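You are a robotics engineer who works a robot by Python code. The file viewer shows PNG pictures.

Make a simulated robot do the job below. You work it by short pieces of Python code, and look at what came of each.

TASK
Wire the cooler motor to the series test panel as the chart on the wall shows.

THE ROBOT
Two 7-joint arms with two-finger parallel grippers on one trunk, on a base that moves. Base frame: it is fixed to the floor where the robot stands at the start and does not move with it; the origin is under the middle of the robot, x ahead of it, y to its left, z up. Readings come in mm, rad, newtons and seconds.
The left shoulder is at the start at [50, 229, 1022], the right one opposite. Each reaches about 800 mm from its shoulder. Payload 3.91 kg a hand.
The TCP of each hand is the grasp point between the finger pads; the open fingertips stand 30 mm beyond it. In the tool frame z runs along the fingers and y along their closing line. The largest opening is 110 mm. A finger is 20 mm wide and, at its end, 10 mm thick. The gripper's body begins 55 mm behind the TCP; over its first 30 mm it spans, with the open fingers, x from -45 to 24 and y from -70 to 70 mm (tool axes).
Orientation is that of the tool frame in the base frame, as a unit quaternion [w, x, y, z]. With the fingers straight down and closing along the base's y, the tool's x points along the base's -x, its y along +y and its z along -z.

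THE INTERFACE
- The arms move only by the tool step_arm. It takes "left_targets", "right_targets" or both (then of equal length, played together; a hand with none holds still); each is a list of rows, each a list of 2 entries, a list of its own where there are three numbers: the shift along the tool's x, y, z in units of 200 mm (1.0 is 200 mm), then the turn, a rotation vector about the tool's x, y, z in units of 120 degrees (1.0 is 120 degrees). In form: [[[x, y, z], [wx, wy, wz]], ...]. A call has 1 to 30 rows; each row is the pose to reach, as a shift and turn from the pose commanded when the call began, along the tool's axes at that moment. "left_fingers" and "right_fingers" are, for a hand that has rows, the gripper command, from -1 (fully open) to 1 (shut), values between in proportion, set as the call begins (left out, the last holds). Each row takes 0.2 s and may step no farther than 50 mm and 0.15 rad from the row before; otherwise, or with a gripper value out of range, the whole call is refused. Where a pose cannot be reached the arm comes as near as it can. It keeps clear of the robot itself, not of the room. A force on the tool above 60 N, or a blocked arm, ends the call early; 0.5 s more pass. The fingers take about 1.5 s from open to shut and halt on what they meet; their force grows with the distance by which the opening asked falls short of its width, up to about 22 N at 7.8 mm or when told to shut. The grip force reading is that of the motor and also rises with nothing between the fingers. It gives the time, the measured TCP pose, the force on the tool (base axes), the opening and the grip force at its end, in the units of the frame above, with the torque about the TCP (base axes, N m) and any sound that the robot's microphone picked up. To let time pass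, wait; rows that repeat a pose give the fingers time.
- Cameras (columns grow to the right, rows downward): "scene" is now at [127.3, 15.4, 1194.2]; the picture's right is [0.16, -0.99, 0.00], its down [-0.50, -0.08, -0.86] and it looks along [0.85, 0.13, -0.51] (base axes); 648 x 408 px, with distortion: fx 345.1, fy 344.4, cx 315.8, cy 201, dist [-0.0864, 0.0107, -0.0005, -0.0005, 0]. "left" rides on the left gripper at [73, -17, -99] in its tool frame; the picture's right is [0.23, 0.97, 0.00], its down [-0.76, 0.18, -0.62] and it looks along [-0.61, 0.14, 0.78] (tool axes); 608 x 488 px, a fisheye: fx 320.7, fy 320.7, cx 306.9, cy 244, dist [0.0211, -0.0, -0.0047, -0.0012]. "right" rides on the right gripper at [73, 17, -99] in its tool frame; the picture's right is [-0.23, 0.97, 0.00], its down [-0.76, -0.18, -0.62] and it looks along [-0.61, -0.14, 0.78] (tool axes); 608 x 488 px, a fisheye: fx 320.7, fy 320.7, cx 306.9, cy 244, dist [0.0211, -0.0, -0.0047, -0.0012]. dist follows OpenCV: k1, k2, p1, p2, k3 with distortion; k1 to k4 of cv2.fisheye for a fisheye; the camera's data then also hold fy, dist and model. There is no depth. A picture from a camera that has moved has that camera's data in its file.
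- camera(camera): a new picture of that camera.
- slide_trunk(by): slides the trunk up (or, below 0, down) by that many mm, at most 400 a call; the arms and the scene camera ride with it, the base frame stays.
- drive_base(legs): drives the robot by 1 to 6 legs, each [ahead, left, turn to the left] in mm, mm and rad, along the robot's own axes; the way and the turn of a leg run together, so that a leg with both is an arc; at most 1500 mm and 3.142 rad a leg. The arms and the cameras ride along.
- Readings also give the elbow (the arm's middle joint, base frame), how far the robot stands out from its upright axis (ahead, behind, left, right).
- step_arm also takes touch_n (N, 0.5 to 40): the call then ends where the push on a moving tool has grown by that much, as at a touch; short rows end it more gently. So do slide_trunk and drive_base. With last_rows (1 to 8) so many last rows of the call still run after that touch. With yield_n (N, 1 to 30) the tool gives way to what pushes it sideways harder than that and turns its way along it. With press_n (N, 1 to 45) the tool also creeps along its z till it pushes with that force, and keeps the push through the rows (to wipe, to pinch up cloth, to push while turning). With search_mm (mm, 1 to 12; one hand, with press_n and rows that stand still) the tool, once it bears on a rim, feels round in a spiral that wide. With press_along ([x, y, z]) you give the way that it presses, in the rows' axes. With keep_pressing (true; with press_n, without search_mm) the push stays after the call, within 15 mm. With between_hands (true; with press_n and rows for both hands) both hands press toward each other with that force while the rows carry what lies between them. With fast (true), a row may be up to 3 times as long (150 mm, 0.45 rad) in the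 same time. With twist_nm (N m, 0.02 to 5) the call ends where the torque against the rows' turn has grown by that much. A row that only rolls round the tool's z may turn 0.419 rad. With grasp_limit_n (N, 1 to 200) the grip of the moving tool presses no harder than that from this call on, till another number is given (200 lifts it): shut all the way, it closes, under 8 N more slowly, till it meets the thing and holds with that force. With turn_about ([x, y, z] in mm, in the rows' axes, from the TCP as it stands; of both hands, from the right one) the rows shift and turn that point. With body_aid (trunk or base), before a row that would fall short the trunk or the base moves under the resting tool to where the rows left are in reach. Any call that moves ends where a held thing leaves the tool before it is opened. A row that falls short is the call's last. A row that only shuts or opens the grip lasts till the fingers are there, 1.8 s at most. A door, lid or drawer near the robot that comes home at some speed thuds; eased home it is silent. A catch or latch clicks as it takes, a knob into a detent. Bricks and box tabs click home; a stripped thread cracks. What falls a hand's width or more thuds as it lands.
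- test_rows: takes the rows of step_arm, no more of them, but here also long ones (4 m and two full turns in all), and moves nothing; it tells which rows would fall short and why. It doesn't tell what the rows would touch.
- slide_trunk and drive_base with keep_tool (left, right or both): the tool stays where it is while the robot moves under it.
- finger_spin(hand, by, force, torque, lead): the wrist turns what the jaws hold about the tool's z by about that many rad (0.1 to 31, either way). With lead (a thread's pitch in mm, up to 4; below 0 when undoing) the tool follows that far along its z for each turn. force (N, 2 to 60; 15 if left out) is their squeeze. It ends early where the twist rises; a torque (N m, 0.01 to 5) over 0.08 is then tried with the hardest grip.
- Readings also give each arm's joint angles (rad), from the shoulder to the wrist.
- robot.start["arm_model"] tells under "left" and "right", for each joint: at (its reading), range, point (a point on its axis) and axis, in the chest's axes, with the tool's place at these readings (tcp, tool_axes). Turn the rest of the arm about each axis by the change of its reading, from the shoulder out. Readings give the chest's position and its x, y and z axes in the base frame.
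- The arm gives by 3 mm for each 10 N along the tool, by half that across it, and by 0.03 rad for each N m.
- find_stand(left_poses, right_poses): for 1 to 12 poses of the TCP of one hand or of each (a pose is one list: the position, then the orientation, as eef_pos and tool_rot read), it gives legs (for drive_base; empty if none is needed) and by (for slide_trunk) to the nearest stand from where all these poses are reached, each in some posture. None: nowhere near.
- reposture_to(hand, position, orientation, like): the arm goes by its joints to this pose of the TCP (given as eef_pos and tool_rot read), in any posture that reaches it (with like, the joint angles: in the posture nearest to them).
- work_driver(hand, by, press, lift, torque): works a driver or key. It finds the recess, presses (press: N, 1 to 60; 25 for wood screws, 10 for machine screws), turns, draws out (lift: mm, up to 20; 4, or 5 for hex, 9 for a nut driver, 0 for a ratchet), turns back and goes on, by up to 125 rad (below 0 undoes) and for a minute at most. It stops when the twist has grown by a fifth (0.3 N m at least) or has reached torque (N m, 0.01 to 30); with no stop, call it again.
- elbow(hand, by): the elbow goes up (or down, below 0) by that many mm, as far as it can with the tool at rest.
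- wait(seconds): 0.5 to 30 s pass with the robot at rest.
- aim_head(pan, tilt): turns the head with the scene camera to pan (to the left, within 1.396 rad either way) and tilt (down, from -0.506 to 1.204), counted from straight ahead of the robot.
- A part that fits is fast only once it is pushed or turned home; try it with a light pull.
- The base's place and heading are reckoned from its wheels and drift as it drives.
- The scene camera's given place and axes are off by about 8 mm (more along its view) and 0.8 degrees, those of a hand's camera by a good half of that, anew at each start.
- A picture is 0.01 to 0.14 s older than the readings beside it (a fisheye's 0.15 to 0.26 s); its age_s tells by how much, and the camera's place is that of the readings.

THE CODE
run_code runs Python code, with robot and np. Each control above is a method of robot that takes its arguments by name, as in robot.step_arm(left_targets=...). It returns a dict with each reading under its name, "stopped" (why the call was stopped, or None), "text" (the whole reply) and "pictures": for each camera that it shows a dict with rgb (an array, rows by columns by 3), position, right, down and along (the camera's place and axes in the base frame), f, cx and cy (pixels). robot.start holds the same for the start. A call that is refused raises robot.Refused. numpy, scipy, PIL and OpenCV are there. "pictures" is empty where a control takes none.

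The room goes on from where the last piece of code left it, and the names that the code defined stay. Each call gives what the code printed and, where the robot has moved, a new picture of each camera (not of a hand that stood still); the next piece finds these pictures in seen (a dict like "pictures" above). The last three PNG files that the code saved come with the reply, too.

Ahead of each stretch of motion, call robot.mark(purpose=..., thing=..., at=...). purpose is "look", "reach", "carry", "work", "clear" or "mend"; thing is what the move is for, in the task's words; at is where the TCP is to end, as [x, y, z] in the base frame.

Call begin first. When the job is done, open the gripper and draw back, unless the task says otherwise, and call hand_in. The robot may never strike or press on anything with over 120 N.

Request:
begin()

```text
The code runs in /workdir/runs/start0.
t: 0.0
left_eef_pos: [313.0, 274.9, 1175.2]
left_tool_rot: [0.001, 0.0, 1.0, 0.0]
left_force: [0.4, -0.9, 0.3]
left_torque: [-0.02, 0.03, 0.0]
left_opening: 110.1
left_gripper_force: 0.1
left_joint angles: [-0.14, 2.339, 0.843, 1.691, -0.665, 1.934, -2.443]
left_elbow: [91.8, 443.4, 1244.1]
right_eef_pos: [410.5, -65.3, 1186.3]
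right_tool_rot: [0.0, 0.0, 1.0, 0.0]
right_force: [-0.7, -0.4, 0.7]
right_torque: [0.02, 0.0, -0.03]
right_opening: 109.9
right_gripper_force: 0.1
right_joint angles: [2.356, 0.258, -1.588, 1.162, -0.902, 2.011, -2.089]
right_elbow: [269.1, -289.8, 1237.3]
trunk travel left (down, up): [-242.0, 261.0]
robot x, y, heading: [0.9, 2.5, -0.004]
stands out: [458.0, 295.0, 516.0, 351.0]
chest position: [0.0, -0.7, 1021.8]
chest axes: [[1.0, 0.0, 0.0], [0.0, 1.0, 0.0], [0.0, 0.0, 1.0]]
head pan, tilt: [0.155, 0.534]
at 0 s; pictures: scene, right, left
```

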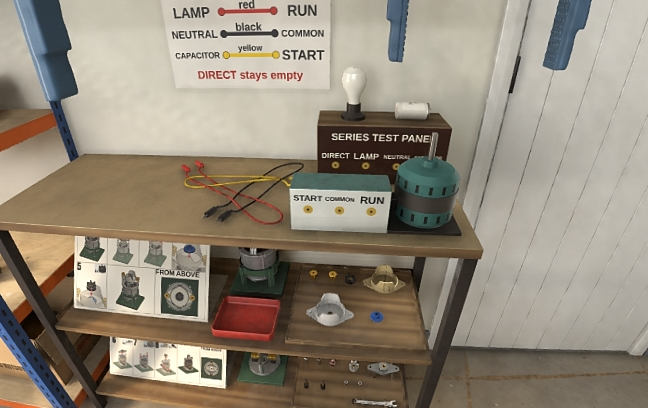

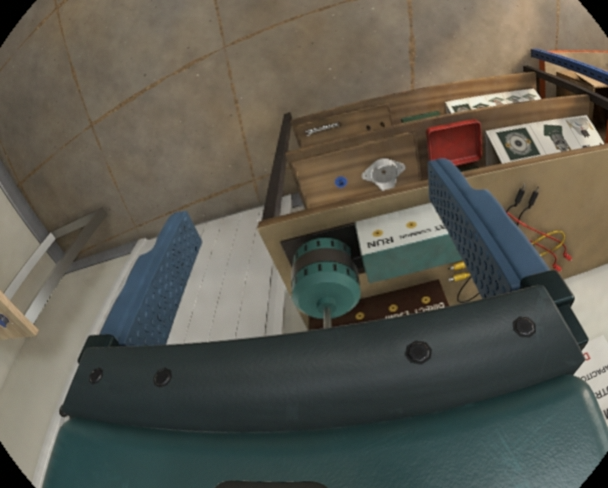

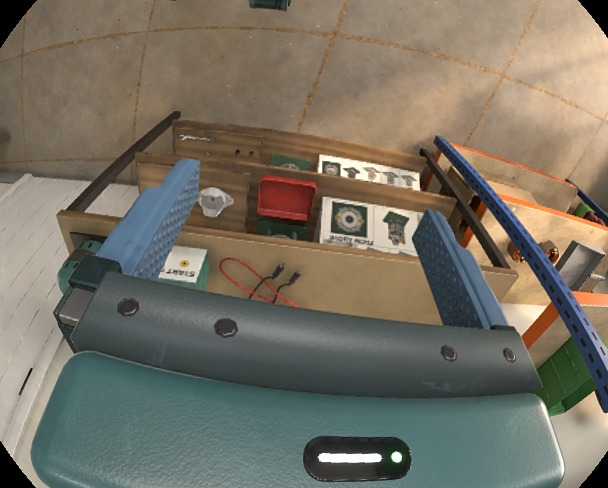

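```python
import cv2, os
from PIL import Image
print(robot.start.keys())
P=robot.start['pictures']
for k,v in P.items():
    print(k,{a:(b if a!='rgb' else b.shape) for a,b in v.items()})
print(robot.start['arm_model'])
def save(img,name,box=None,s=3):
    if box: img=img[box[1]:box[3],box[0]:box[2]]
    im=cv2.resize(img,None,fx=s,fy=s,interpolation=cv2.INTER_CUBIC)
    Image.fromarray(im).save(name)
save(P['scene']['rgb'],'a.png',(160,50,490,260),5)
save(P['right']['rgb'],'b.png',(260,150,608,340),4)
print(os.getcwd())
```

```text
dict_keys(['stopped', 'text', 't', 'left_eef_pos', 'left_tool_rot', 'left_force', 'left_torque', 'left_opening', 'left_gripper_force', 'left_joint angles', 'left_elbow', 'right_eef_pos', 'right_tool_rot', 'right_force', 'right_torque', 'right_opening', 'right_gripper_force', 'right_joint angles', 'right_elbow', 'trunk travel left (down, up)', 'robot x, y, heading', 'stands out', 'chest position', 'chest axes', 'head pan, tilt', 'pictures', 'arm_model'])
scene {'position': array([ 127.3,   15.4, 1194.2]), 'right': array([ 0.1555, -0.9878,  0.    ]), 'down': array([-0.5025, -0.0791, -0.861 ]), 'along': array([ 0.8505,  0.1339, -0.5086]), 'f': 345.1, 'cx': 315.8, 'cy': 201.0, 'fy': 344.4, 'dist': array([-0.0864,  0.0107, -0.0005, -0.0005,  0.    ]), 'model': 'radial', 'age_s': 0.03, 'rgb': (408, 648, 3)}
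right {'position': array([ 338.2,  -48.2, 1285.6]), 'right': array([2.281e-01, 9.736e-01, 8.000e-04]), 'down': array([ 0.7609, -0.1787,  0.6238]), 'along': array([ 0.6075, -0.1417, -0.7816]), 'f': 320.7, 'cx': 306.9, 'cy': 244.0, 'fy': 320.7, 'dist': array([ 0.0211, -0.    , -0.0047, -0.0012]), 'model': 'fisheye', 'age_s': 0.205, 'rgb': (488, 608, 3)}
left {'position': array([ 240.4,  257.6, 1273.4]), 'right': array([-2.290e-01,  9.734e-01, -7.000e-04]), 'down': array([0.7613, 0.1795, 0.6231]), 'along': array([ 0.6067,  0.1421, -0.7822]), 'f': 320.7, 'cx': 306.9, 'cy': 244.0, 'fy': 320.7, 'dist': array([ 0.0211, -0.    , -0.0047, -0.0012]), 'model': 'fisheye', 'age_s': 0.208, 'rgb': (488, 608, 3)}
{'left': {'at': [-0.13875, 2.33787, 0.8423, 1.69035, -0.66567, 1.9333, -2.44364], 'range': [[-1.15192, 2.96706], [-0.40143, 2.56563], [-2.56563, 2.56563], [0.03491, 2.51327], [-2.86234, 2.86234], [-2.00713, 2.00713], [-3.00197, 3.00197]], 'point': [[50.0, 164.6, 0.0], [50.0, 229.0, 0.0], [58.9, 296.0, 63.9], [94.5, 441.8, 221.9], [166.9, 397.3, 270.6], [313.2, 274.9, 343.0], [313.2, 274.8, 288.0]], 'axis': [[0.0, -1.0, 0.0], [0.9904, 0.0, -0.1384], [-0.096, -0.7199, -0.6874], [0.6726, 0.4621, -0.578], [-0.717, 0.6001, -0.3547], [0.642, 0.7667, -0.0006], [0.0004, 0.0005, 1.0]], 'slides': [False, False, False, False, False, False, False], 'tcp': [313.1, 274.8, 153.0], 'tool_axes': [[-1.0, -0.0009, 0.0004], [-0.0009, 1.0, -0.0005], [-0.0004, -0.0005, -1.0]]}, 'right': {'at': [2.35602, 0.25796, -1.58842, 1.16291, -0.90234, 2.00992, -2.08898], 'range': [[-1.15192, 2.96706], [-0.40143, 2.56563], [-2.56563, 2.56563], [0.03491, 2.51327], [-2.86234, 2.86234], [-2.00713, 2.00713], [-3.00197, 3.00197]], 'point': [[50.0, -164.6, 0.0], [50.0, -229.0, 0.0], [113.6, -252.7, 63.6], [265.9, -288.8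, 215.3], [319.9, -225.6, 267.3], [411.4, -65.2, 354.1], [411.4, -65.2, 299.1]], 'axis': [[0.0, -1.0, 0.0], [0.707, 0.0, -0.7073], [0.6839, -0.2551, 0.6836], [-0.7037, 0.017, 0.7103], [0.4483, 0.7862, 0.4253], [-0.8687, 0.4953, 0.0], [0.0, 0.0001, -1.0]], 'slides': [False, False, False, False, False, False, False], 'tcp': [411.4, -65.2, 164.1], 'tool_axes': [[-1.0, 0.0001, 0.0], [0.0001, 1.0, 0.0001], [0.0, 0.0001, -1.0]]}}
/workdir/runs/start0
at 0 s; pictures: a.png, b.png
```

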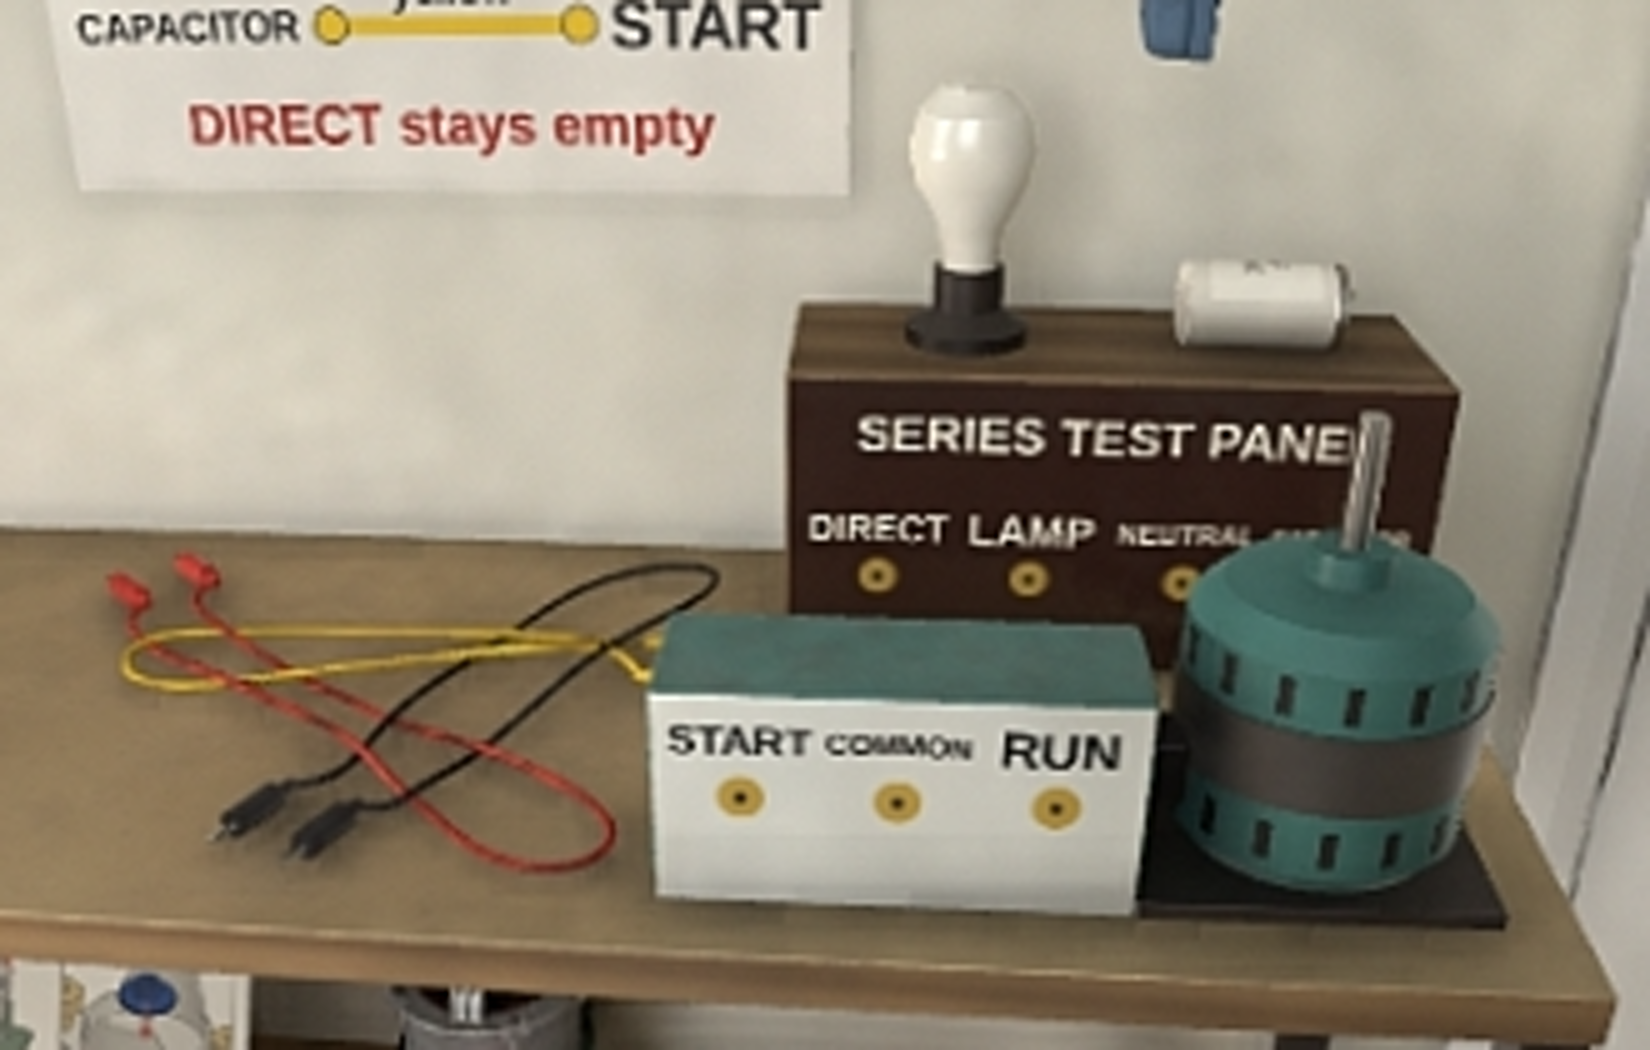

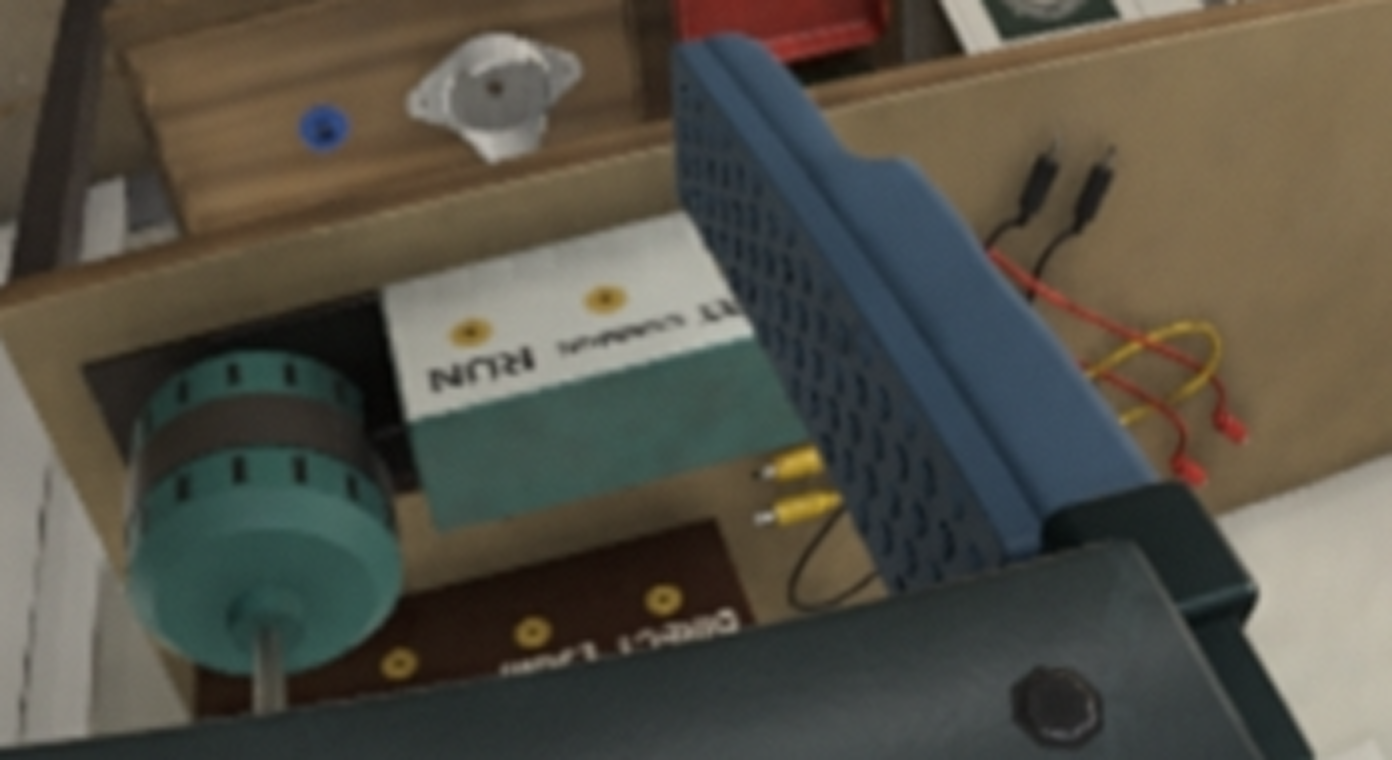

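```python
from scipy.spatial.transform import Rotation as Rot, Slerp
def Rcam(c):
    R=np.stack([c['right'],c['down'],c['along']],1)
    u,s,vt=np.linalg.svd(R); return u@vt
def Kof(c): return np.array([[c['f'],0,c['cx']],[0,c.get('fy',c['f']),c['cy']],[0,0,1.]])
def rayc(c,uv):
    p=np.array(uv,float).reshape(-1,1,2)
    if c.get('model')=='fisheye':
        K=Kof(c);x=(p[0,0,0]-K[0,2])/K[0,0];y=(p[0,0,1]-K[1,2])/K[1,1]
        td=np.hypot(x,y);k=c['dist'];t=td
        for i in range(30):
            f=t*(1+k[0]*t**2+k[1]*t**4+k[2]*t**6+k[3]*t**8)-td
            t-=f/(1+3*k[0]*t**2+5*k[1]*t**4+7*k[2]*t**6+9*k[3]*t**8)
        if td<1e-9: return np.array([0,0,1.])
        return np.array([np.sin(t)*x/td,np.sin(t)*y/td,np.cos(t)])
    q=cv2.undistortPointsIter(p,Kof(c),np.array(c['dist']),None,None,(3,50,1e-9))[0,0]
    d=np.array([q[0],q[1],1.]);return d/np.linalg.norm(d)
def ray(c,uv): return np.array(c['position'],float),Rcam(c)@rayc(c,uv)
def proj(c,X):
    X=np.atleast_2d(np.array(X,float));Y=(X-c['position'])@Rcam(c)
    K=Kof(c)
    if c.get('model')=='fisheye':
        r=np.hypot(Y[:,0],Y[:,1]);t=np.arctan2(r,Y[:,2]);k=c['dist']
        td=t*(1+k[0]*t**2+k[1]*t**4+k[2]*t**6+k[3]*t**8)
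        r=np.maximum(r,1e-9)
        o=np.stack([K[0,0]*td*Y[:,0]/r+K[0,2],K[1,1]*td*Y[:,1]/r+K[1,2]],1)
    else:
        o=cv2.projectPoints(Y.reshape(-1,1,3),np.zeros(3),np.zeros(3),K,np.array(c['dist']))[0].reshape(-1,2)
    return o if len(o)>1 else o[0]
def onz(c,uv,z):
    o,d=ray(c,uv);return o+d*(z-o[2])/d[2]
def onplane(c,uv,p,n):
    o,d=ray(c,uv);return o+d*((np.array(p)-o)@n)/(d@n)
def tri(obs):
    A=np.zeros((3,3));b=np.zeros(3);L=[]
    for c,uv in obs:
        o,d=ray(c,uv);M=np.eye(3)-np.outer(d,d);A+=M;b+=M@o;L.append((o,M))
    X=np.linalg.solve(A,b)
    return X.round(1),[round(float(np.linalg.norm(M@(X-o))),1) for o,M in L]
np.set_printoptions(suppress=True,precision=3,linewidth=150)
S0,R0,L0=P['scene'],P['right'],P['left']
def z2(u,v,box,s): return ((u+.5)/s-.5+box[0],(v+.5)/s-.5+box[1])
a=lambda u,v:z2(u,v,(160,50),5); b=lambda u,v:z2(u,v,(260,150),4)
for n,p,q in [('RUN',a(1056,808),b(471,332)),('COMMON',a(897,803),b(605,298)),('DIRECT',a(877,575),b(663,599)),('LAMP',a(1028,579),b(533,632)),('NEUTRAL',a(1181,583),b(399,663)),
 ('boxTR',a(1158,708),b(412,420)),('boxBR',a(1135,915),b(383,289)),('boxback',a(1139,626),b(440,530)),('tablecorner',a(1615,998),b(-3,312)),('plate corner',a(1503,915),b(83,365)),
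 ('blk1',a(255,808),b(1093,193)),('blk2',a(328,825),b(1037,186)),('red1',a(128,592),b(1231,428)),('red2',a(197,570),b(1189,469))]:
    print(n,tri([(S0,p),(R0,q)]))
```

```text
RUN (array([680.1,  -2.6, 850.6]), [1.2, 1.2])
COMMON (array([675.3,  56.9, 850.1]), [0.8, 0.8])
DIRECT (array([889.4,  87.8, 845.2]), [0.5, 0.5])
LAMP (array([896.9,  14.8, 844.9]), [0.9, 0.9])
NEUTRAL (array([903.8, -59.6, 844.9]), [1.9, 1.9])
boxTR (array([685.6, -35.5, 893.4]), [0.8, 0.8])
boxBR (array([683. , -36.4, 803.2]), [0.6, 0.6])
boxback (array([752.4, -30.4, 893.4]), [1.0, 1.0])
tablecorner (array([ 654. , -211.7,  804.8]), [1.6, 1.6])
plate corner (array([ 685.8, -176.7,  815.6]), [3.2, 3.2])
blk1 (array([695.4, 330.7, 810. ]), [1.9, 1.9])
blk2 (array([683.6, 292.5, 812.5]), [1.4, 1.4])
red1 (array([902.5, 498. , 803.9]), [3.2, 3.2])
red2 (array([927.7, 468.6, 807.2]), [2.8, 2.8])
at 0 s; pictures: none, as the robot has not moved
```

```python
robot.mark(purpose="look",thing="chart on the wall",at=[313,275,1175])
r=robot.aim_head(pan=0.22,tilt=0.2)
print(r['text'])
S1=r['pictures'].get('scene') or robot.camera(camera='scene')['pictures']['scene']
save(S1['rgb'],'a.png',(150,0,520,408),3)
```

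```text
t: 1.2
left_eef_pos: [313.0, 274.9, 1175.1]
left_tool_rot: [0.001, 0.0, 1.0, 0.0]
left_force: [1.1, 0.4, 0.0]
left_torque: [0.01, 0.0, -0.01]
left_opening: 110.1
left_gripper_force: 0.1
left_joint angles: [-0.14, 2.337, 0.843, 1.691, -0.665, 1.934, -2.443]
left_elbow: [91.8, 443.4, 1244.1]
right_eef_pos: [410.5, -65.3, 1186.3]
right_tool_rot: [0.0, 0.0, 1.0, 0.0]
right_force: [-0.5, -0.4, 0.4]
right_torque: [0.02, 0.01, -0.01]
right_opening: 109.9
right_gripper_force: 0.1
right_joint angles: [2.356, 0.258, -1.588, 1.162, -0.902, 2.011, -2.089]
right_elbow: [269.1, -289.8, 1237.3]
trunk travel left (down, up): [-242.0, 261.0]
robot x, y, heading: [0.9, 2.5, -0.004]
stands out: [458.0, 295.0, 516.0, 351.0]
chest position: [0.0, -0.7, 1021.8]
chest axes: [[1.0, 0.0, 0.0], [0.0, 1.0, 0.0], [0.0, 0.0, 1.0]]
head pan, tilt: [0.22, 0.202]
at 1 s; pictures: scene, a.png
```

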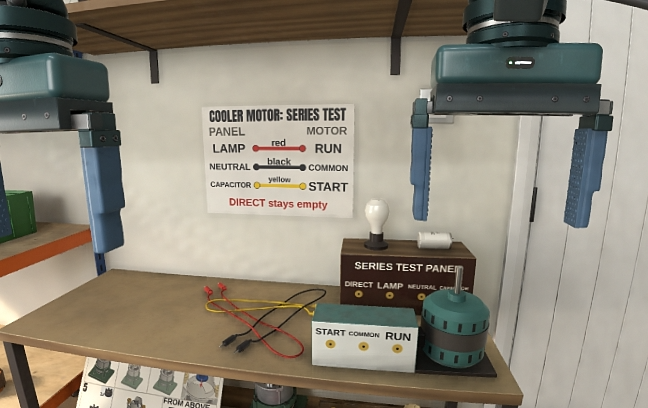

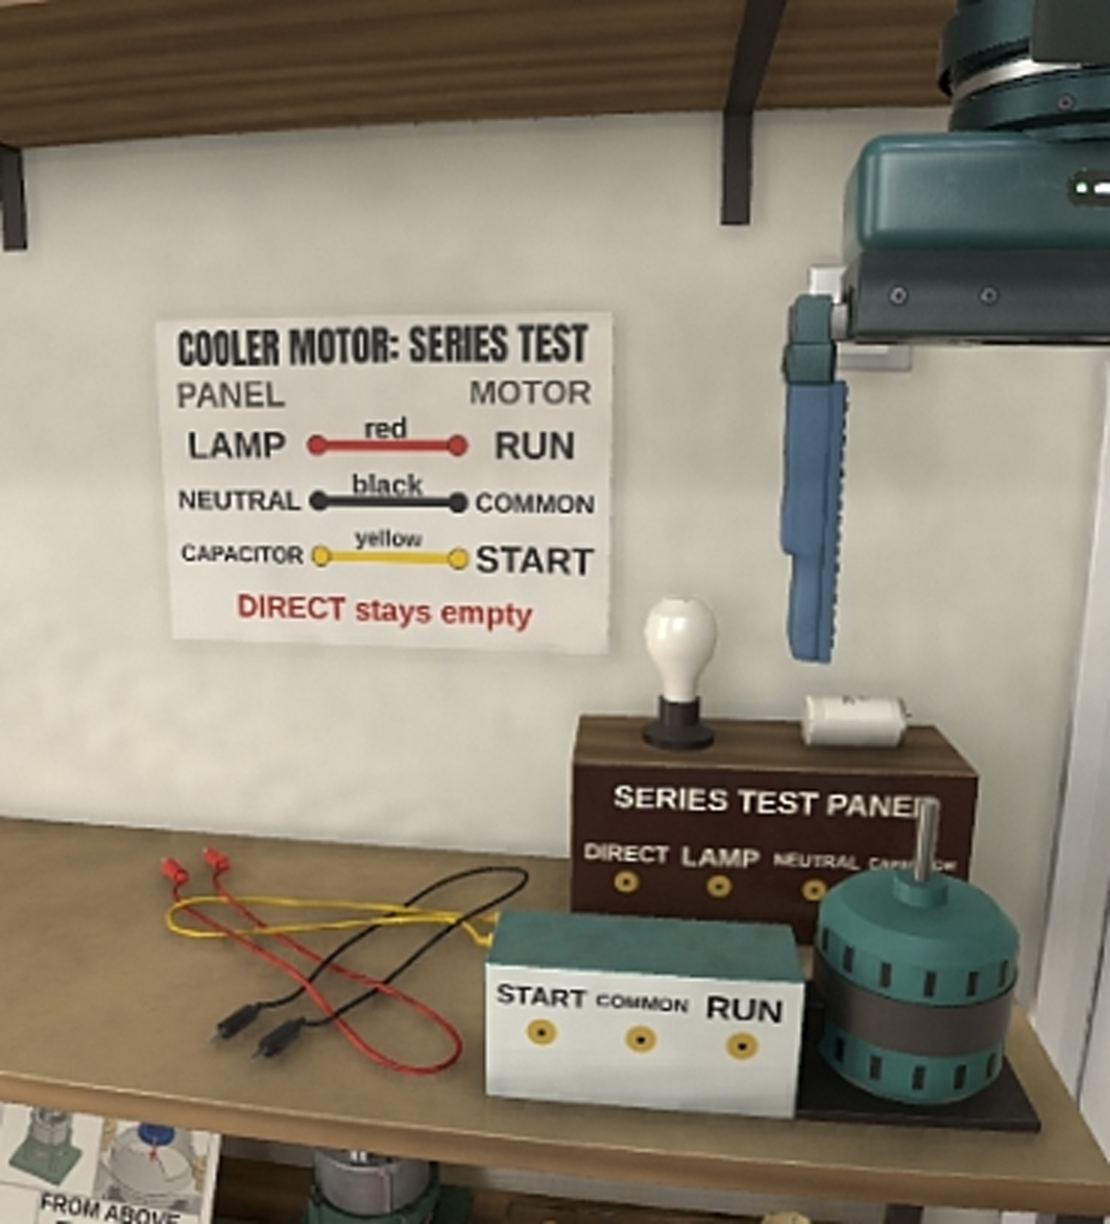

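```python
def avgpic(cam,n=6):
    cs=[robot.camera(camera=cam)['pictures'][cam] for i in range(n)]
    c=dict(cs[-1]);c['rgb']=np.mean([x['rgb'].astype(float) for x in cs],0).round().astype(np.uint8);return c
S1=avgpic('scene',4)
ZT=803
c3=lambda u,v:z2(u,v,(150,0),3)
for n,p in [('front1',a(0,915)),('frontR',a(1615,998)),('back1',a(0,528)),('back2',a(785,550)),('boxBL',a(657,897)),('boxBR',a(1135,915))]:
    print(n,onz(S0,p,ZT))
th=0.097;U=np.array([np.cos(th),np.sin(th),0]);V=np.array([-np.sin(th),np.cos(th),0])
pp=np.array([896.9,14.8,845]);pw=onz(S0,a(785,550),ZT)
print('panel TL',onplane(S0,a(789,378),pp,U),'TR',onplane(S0,a(1458,395),pp,U))
print('shelf',onplane(S1,c3(400,127),pw,U),onplane(S1,(150,50),pw,U))
zs=onplane(S1,c3(400,127),pw,U)[2]
print('shelf front',onz(S1,(150,3),zs))
print('lamp top',onplane(S0,a(970,85),pp+U*40,U))
print('shaft base',tri([(S0,a(1355,548)),(R0,b(266,628))]))
sb=tri([(S0,a(1355,548)),(R0,b(266,628))])[0]
print('shaft top',onplane(S0,a(1377,414),sb,U))
print('motor l/r',onplane(S0,a(1182,620),sb,U),onplane(S0,a(1502,640),sb,U))
for n,p in [('y1 tip',b(752,473)),('y1 front',b(778,467)),('y2 tip',b(754,520)),('y2front',b(778,514)),('y2back',b(830,502))]:
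    print(n,onz(R0,p,ZT+6))
save(S1['rgb'],'a.png',(190,270,340,370),10)
save(L0['rgb'],'b.png',(150,230,330,330),8)
```

```text
front1 [613.191 401.685 803.   ]
frontR [ 656.734 -211.237  803.   ]
back1 [972.296 614.269 803.   ]
back2 [1007.512  151.694  803.   ]
boxBL [667.02  149.591 803.   ]
boxBR [683.62  -35.852 803.   ]
panel TL [885.589 131.042 943.282] TR [ 915.162 -172.873  943.557]
shelf [ 993.254  298.222 1446.62 ] [ 958.219  658.276 1444.356]
shelf front [ 669.735  431.851 1446.62 ]
lamp top [ 932.961   57.223 1067.341]
shaft base (array([ 753.6, -109.4,  932. ]), [2.2, 2.2])
shaft top [ 753.335 -106.68   985.959]
motor l/r [747.355 -45.216 900.034] [ 759.581 -170.866  895.56 ]
y1 tip [842.796 147.114 809.   ]
y1 front [842.256 162.412 809.   ]
y2 tip [881.012 151.11  809.   ]
y2front [880.169 165.703 809.   ]
y2back [879.346 197.92  809.   ]
at 1 s; pictures: a.png, b.png
```

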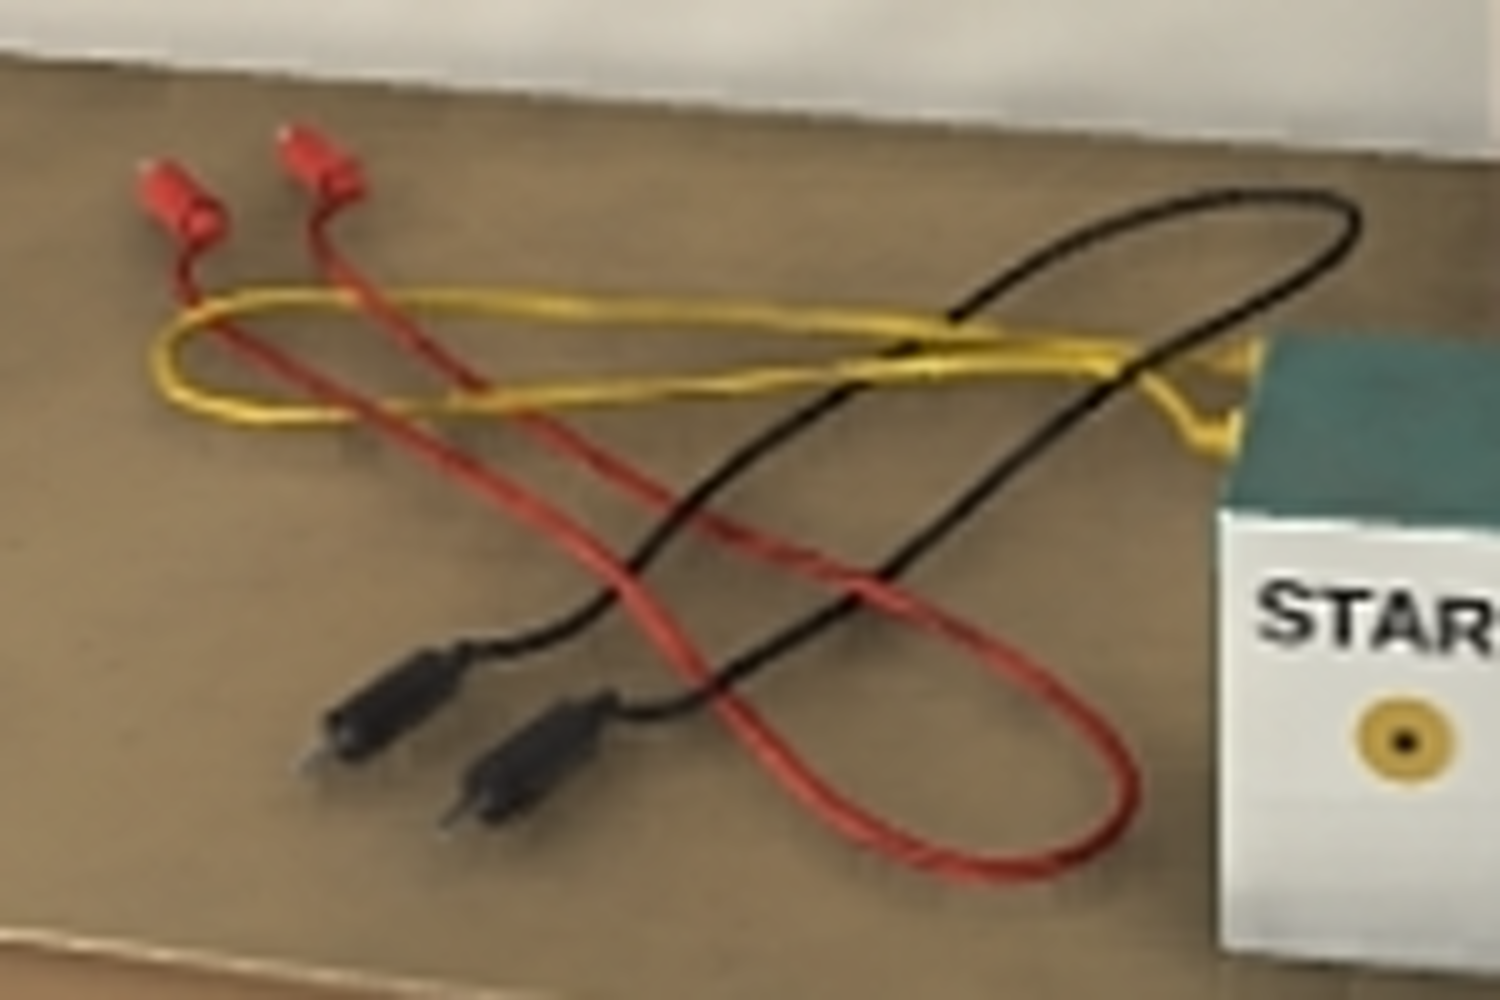

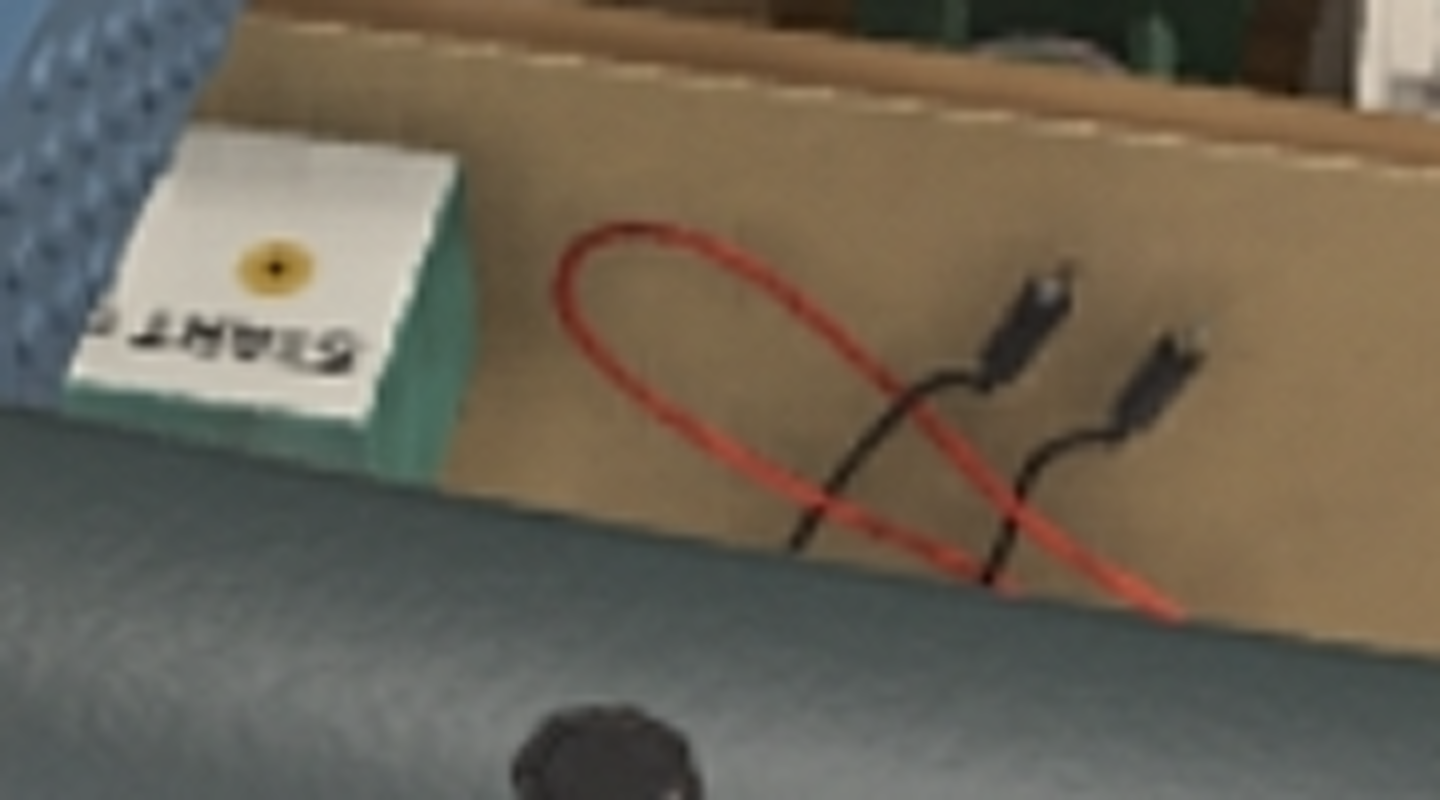

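```python
AM=robot.start['arm_model']
def q2R(q): return Rot.from_quat([q[1],q[2],q[3],q[0]]).as_matrix()
def R2q(R): q=Rot.from_matrix(R).as_quat(); return [float(q[3]),float(q[0]),float(q[1]),float(q[2])]
ST=dict(r)
def pose(h,st=None):
    st=st or ST; return np.array(st[h+'_eef_pos'],float),q2R(st[h+'_tool_rot'])
def boxlines(lo,hi):
    import itertools
    C=np.array(list(itertools.product(*zip(lo,hi))),float)
    return [(C[i],C[j]) for i in range(8) for j in range(i) if np.sum(C[i]!=C[j])==1]
def overlay(c,lines=(),pts=(),box=None,s=3,name='a.png'):
    img=c['rgb'];box=box or (0,0,img.shape[1],img.shape[0])
    im=cv2.resize(img[box[1]:box[3],box[0]:box[2]],None,fx=s,fy=s,interpolation=cv2.INTER_CUBIC).copy()
    f=lambda p:((p-np.array(box[:2])+.5)*s-.5)
    for A,B in lines:
        X=np.linspace(A,B,12);p=f(proj(c,X))
        cv2.polylines(im,[np.clip(p,-1e4,1e4).round().astype(np.int32)],False,(255,0,255),1,cv2.LINE_AA)
    for X in pts:
        p=np.clip(f(proj(c,X)),-1e4,1e4).round().astype(int);cv2.drawMarker(im,(int(p[0]),int(p[1])),(0,255,0),cv2.MARKER_CROSS,10,1)
    Image.fromarray(im).save(name)
L=[];pts=[]
for h,sy in (('left',-17),('right',17)):
    p,R=pose(h)
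    for lo,hi in [((-45,-70,-85),(24,70,-55)),((-10,55,-55),(10,65,30)),((-10,-65,-55),(10,-55,30))]:
        L+=[(p+R@A,p+R@B) for A,B in boxlines(lo,hi)]
    pts.append(p+R@np.array([73,sy,-99]))
overlay(S1,L,pts,(0,0,160,270),5,'a.png');overlay(S1,L,pts,(390,0,648,250),5,'b.png')
print(onz(L0,(270,10),50),onz(L0,(250,5),50),onz(L0,(290,5),50))
```

```text
[207.652 117.402  50.   ] [200.886  44.255  50.   ] [176.066 181.653  50.   ]
at 1 s; pictures: a.png, b.png
```

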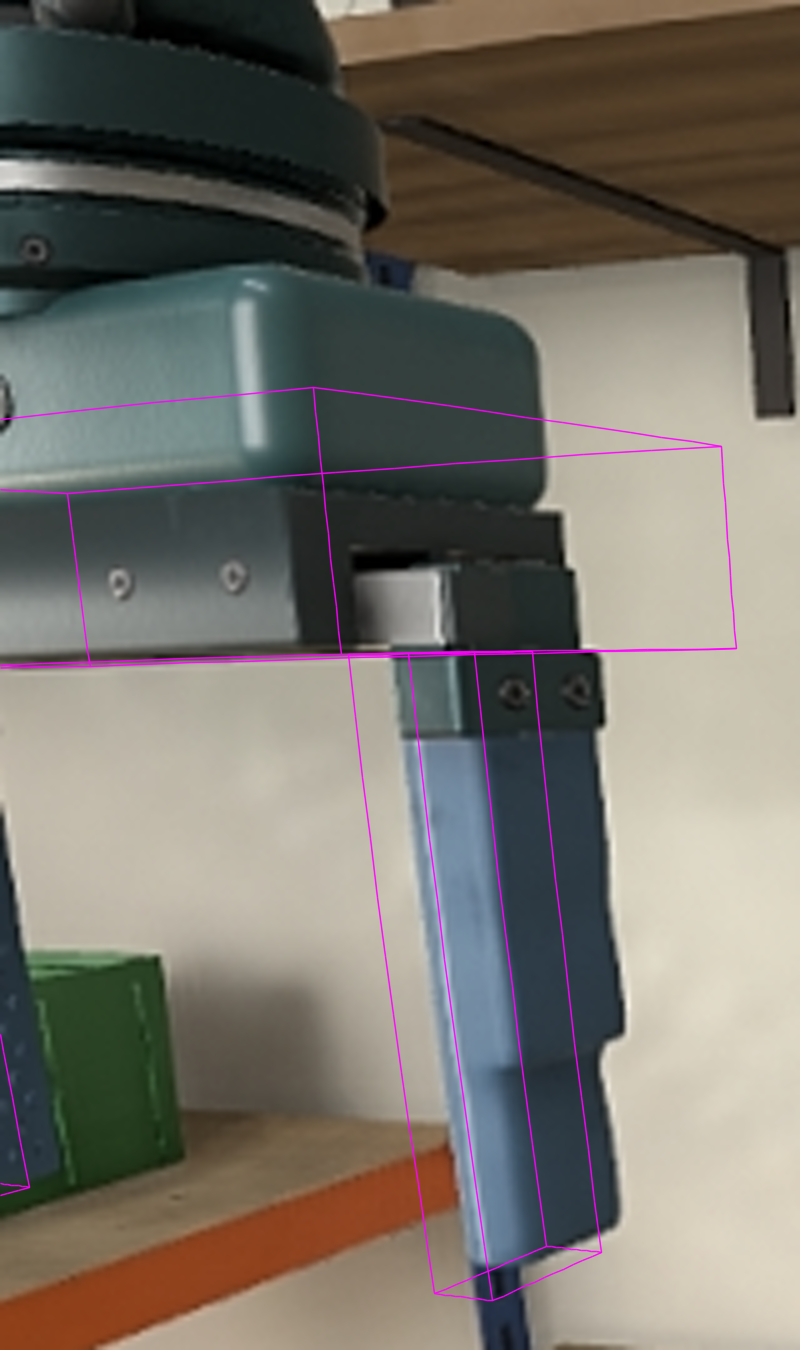

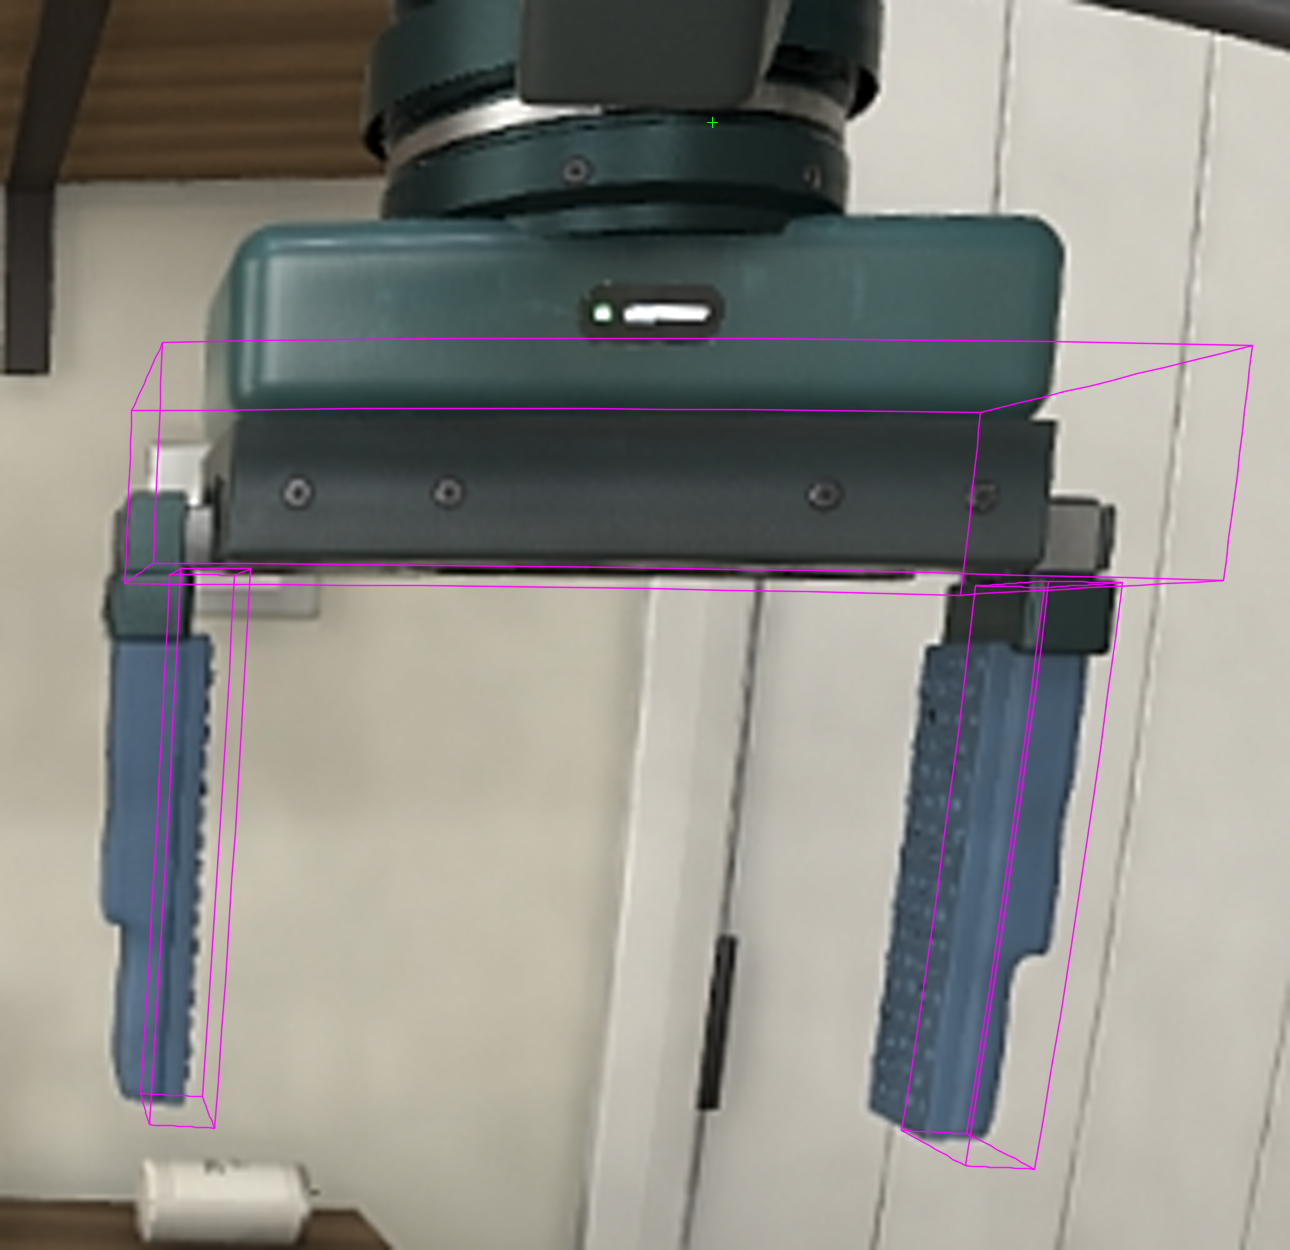

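```python
from scipy.optimize import least_squares
def rv(ax,an):
    ax=np.array(ax,float);ax=ax/np.linalg.norm(ax);K=np.array([[0,-ax[2],ax[1]],[ax[2],0,-ax[0]],[-ax[1],ax[0],0]])
    return np.eye(3)+np.sin(an)*K+(1-np.cos(an))*K@K
def fk(h,q,full=False):
    m=AM[h];R=np.eye(3);t=np.zeros(3);pts=[];axs=[]
    for i in range(7):
        p=np.array(m['point'][i]);a_=np.array(m['axis'][i]);pts.append(R@p+t);axs.append(R@a_)
        Ri=rv(a_,q[i]-m['at'][i]);t=t+R@(p-Ri@p);R=R@Ri
    P_=R@np.array(m['tcp'])+t;RR=R@np.array(m['tool_axes']).T
    return (P_,RR,np.array(pts),np.array(axs)) if full else (P_,RR)
def ik(h,p,R,q0,elb=None,it=60,lim=True):
    q=np.array(q0,float);rg=np.array(AM[h]['range'])
    for k in range(it):
        P_,RR,pts,axs=fk(h,q,True)
        e=np.r_[(p-P_)/300,Rot.from_matrix(R@RR.T).as_rotvec()]
        J=np.vstack([np.cross(axs,P_-pts).T/300,axs.T])
        Jp=J.T@np.linalg.inv(J@J.T+1e-3*np.eye(6));dq=Jp@e
        if elb is not None:
            Je=np.cross(axs,pts[3]-pts).T/300;Je[:,3:]=0
            dq+=(np.eye(7)-np.linalg.pinv(J)@J)@(Je.T@np.array(elb))*(1.0 if k<it-10 else 0)
        n=np.abs(dq).max()
        if n>.4:dq*=.4/n
        q+=dq
        if lim: q[:6]=np.clip(q[:6],rg[:6,0],rg[:6,1])
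        if n<1e-5:break
    P_,RR,pts,axs=fk(h,q,True)
    return q,np.linalg.norm(p-P_)+300*np.linalg.norm(Rot.from_matrix(R@RR.T).as_rotvec()),pts
Z=np.array([0,0,1.])
def toolR(head,tilt,roll=0,flip=True):
    # head: pin heading (deg), tilt: lean back from pin (deg), roll: + leans the hand to the left of the pin
    hd,t=np.radians([head,tilt]);d=np.array([np.cos(hd),np.sin(hd),0])
    z=-Z*np.cos(t)+d*np.sin(t);x=d*np.cos(t)+Z*np.sin(t)
    if flip:x=-x
    return rv(d,-np.radians(roll))@np.stack([x,np.cross(z,x),z],1)
def chk(h,G,R,base,zc=1022,e=(0,1,0.0)):
    p=np.array(G,float)-R[:,2]*27-np.array([base[0],base[1],zc])
    sg=1 if h=='left' else -1
    q,err,pts=ik(h,p,R,[1.2,1.0,-.6,1.3,-.9,1.5,0] ,elb=(e[0],e[1]*sg,e[2]))
    q[6]=(q[6]+np.pi)%(2*np.pi)-np.pi
    return q.round(2),round(err,1),pts[3].round(0)
print(fk('left',ST['left_joint angles']),fk('left',[1.2,1.0,-.6,1.3,-.9,1.5,0],True)[2],fk('right',[1.2,1.0,-.6,1.3,-.9,1.5,0],True)[2])
print(fk('left',[0]*7,True),fk('right',[0]*7,True))
```

```text
(array([312.968, 274.79 , 152.623]), array([[-1.   , -0.001, -0.002],
       [-0.001,  1.   , -0.001],
       [ 0.002, -0.001, -1.   ]])) [[ 50.    164.6     0.   ]
 [ 50.    229.      0.   ]
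 [ 96.868 307.24  -18.258]
 [221.054 483.695 -48.76 ]
 [308.25  494.922  -5.579]
 [481.612 480.913 101.082]
 [494.188 431.03   81.627]] [[  50.    -164.6      0.   ]
 [  50.    -229.       0.   ]
 [  96.87  -307.253  -18.204]
 [ 220.977 -483.806  -48.827]
 [ 308.248 -494.959   -5.542]
 [ 481.62  -480.957  101.14 ]
 [ 494.167 -431.093   81.618]]
(array([  49.907,  229.062, -799.92 ]), array([[-1.,  0.,  0.],
       [ 0.,  1.,  0.],
       [-0.,  0., -1.]]), array([[  50.   ,  164.6  ,    0.   ],
       [  50.   ,  229.   ,    0.   ],
       [  49.962,  228.948,  -93.013],
       [  70.046,  228.947, -310.005],
       [  50.061,  228.963, -405.892],
       [  50.015,  228.936, -609.92 ],
       [  49.952,  228.982, -664.92 ]]), array([[ 0., -1.,  0.],
       [ 1.,  0., -0.],
       [ 0., -0.,  1.],
       [-0., -1.,  0.],
       [ 0., -0.,  1.],
       [-0., -1., -0.],
       [-0., -0.,  1.]])) (array([  49.981, -228.944, -800.129]), array([[-1.,  0., -0.],
       [ 0.,  1., -0.],
       [ 0., -0., -1.]]), array([[  50.   , -164.6  ,    0.   ],
       [  50.   , -229.   ,    0.   ],
       [  50.016, -228.97 ,  -93.014],
       [  69.937, -228.94 , -310.073],
       [  50.033, -228.95 , -406.083],
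       [  49.985, -228.917, -610.129],
       [  49.988, -228.919, -665.129]]), array([[ 0., -1.,  0.],
       [-1.,  0.,  0.],
       [-0.,  0., -1.],
       [-0., -1.,  0.],
       [-0., -0., -1.],
       [ 0., -1.,  0.],
       [-0., -0., -1.]]))
at 1 s; pictures: none, as the robot has not moved
```

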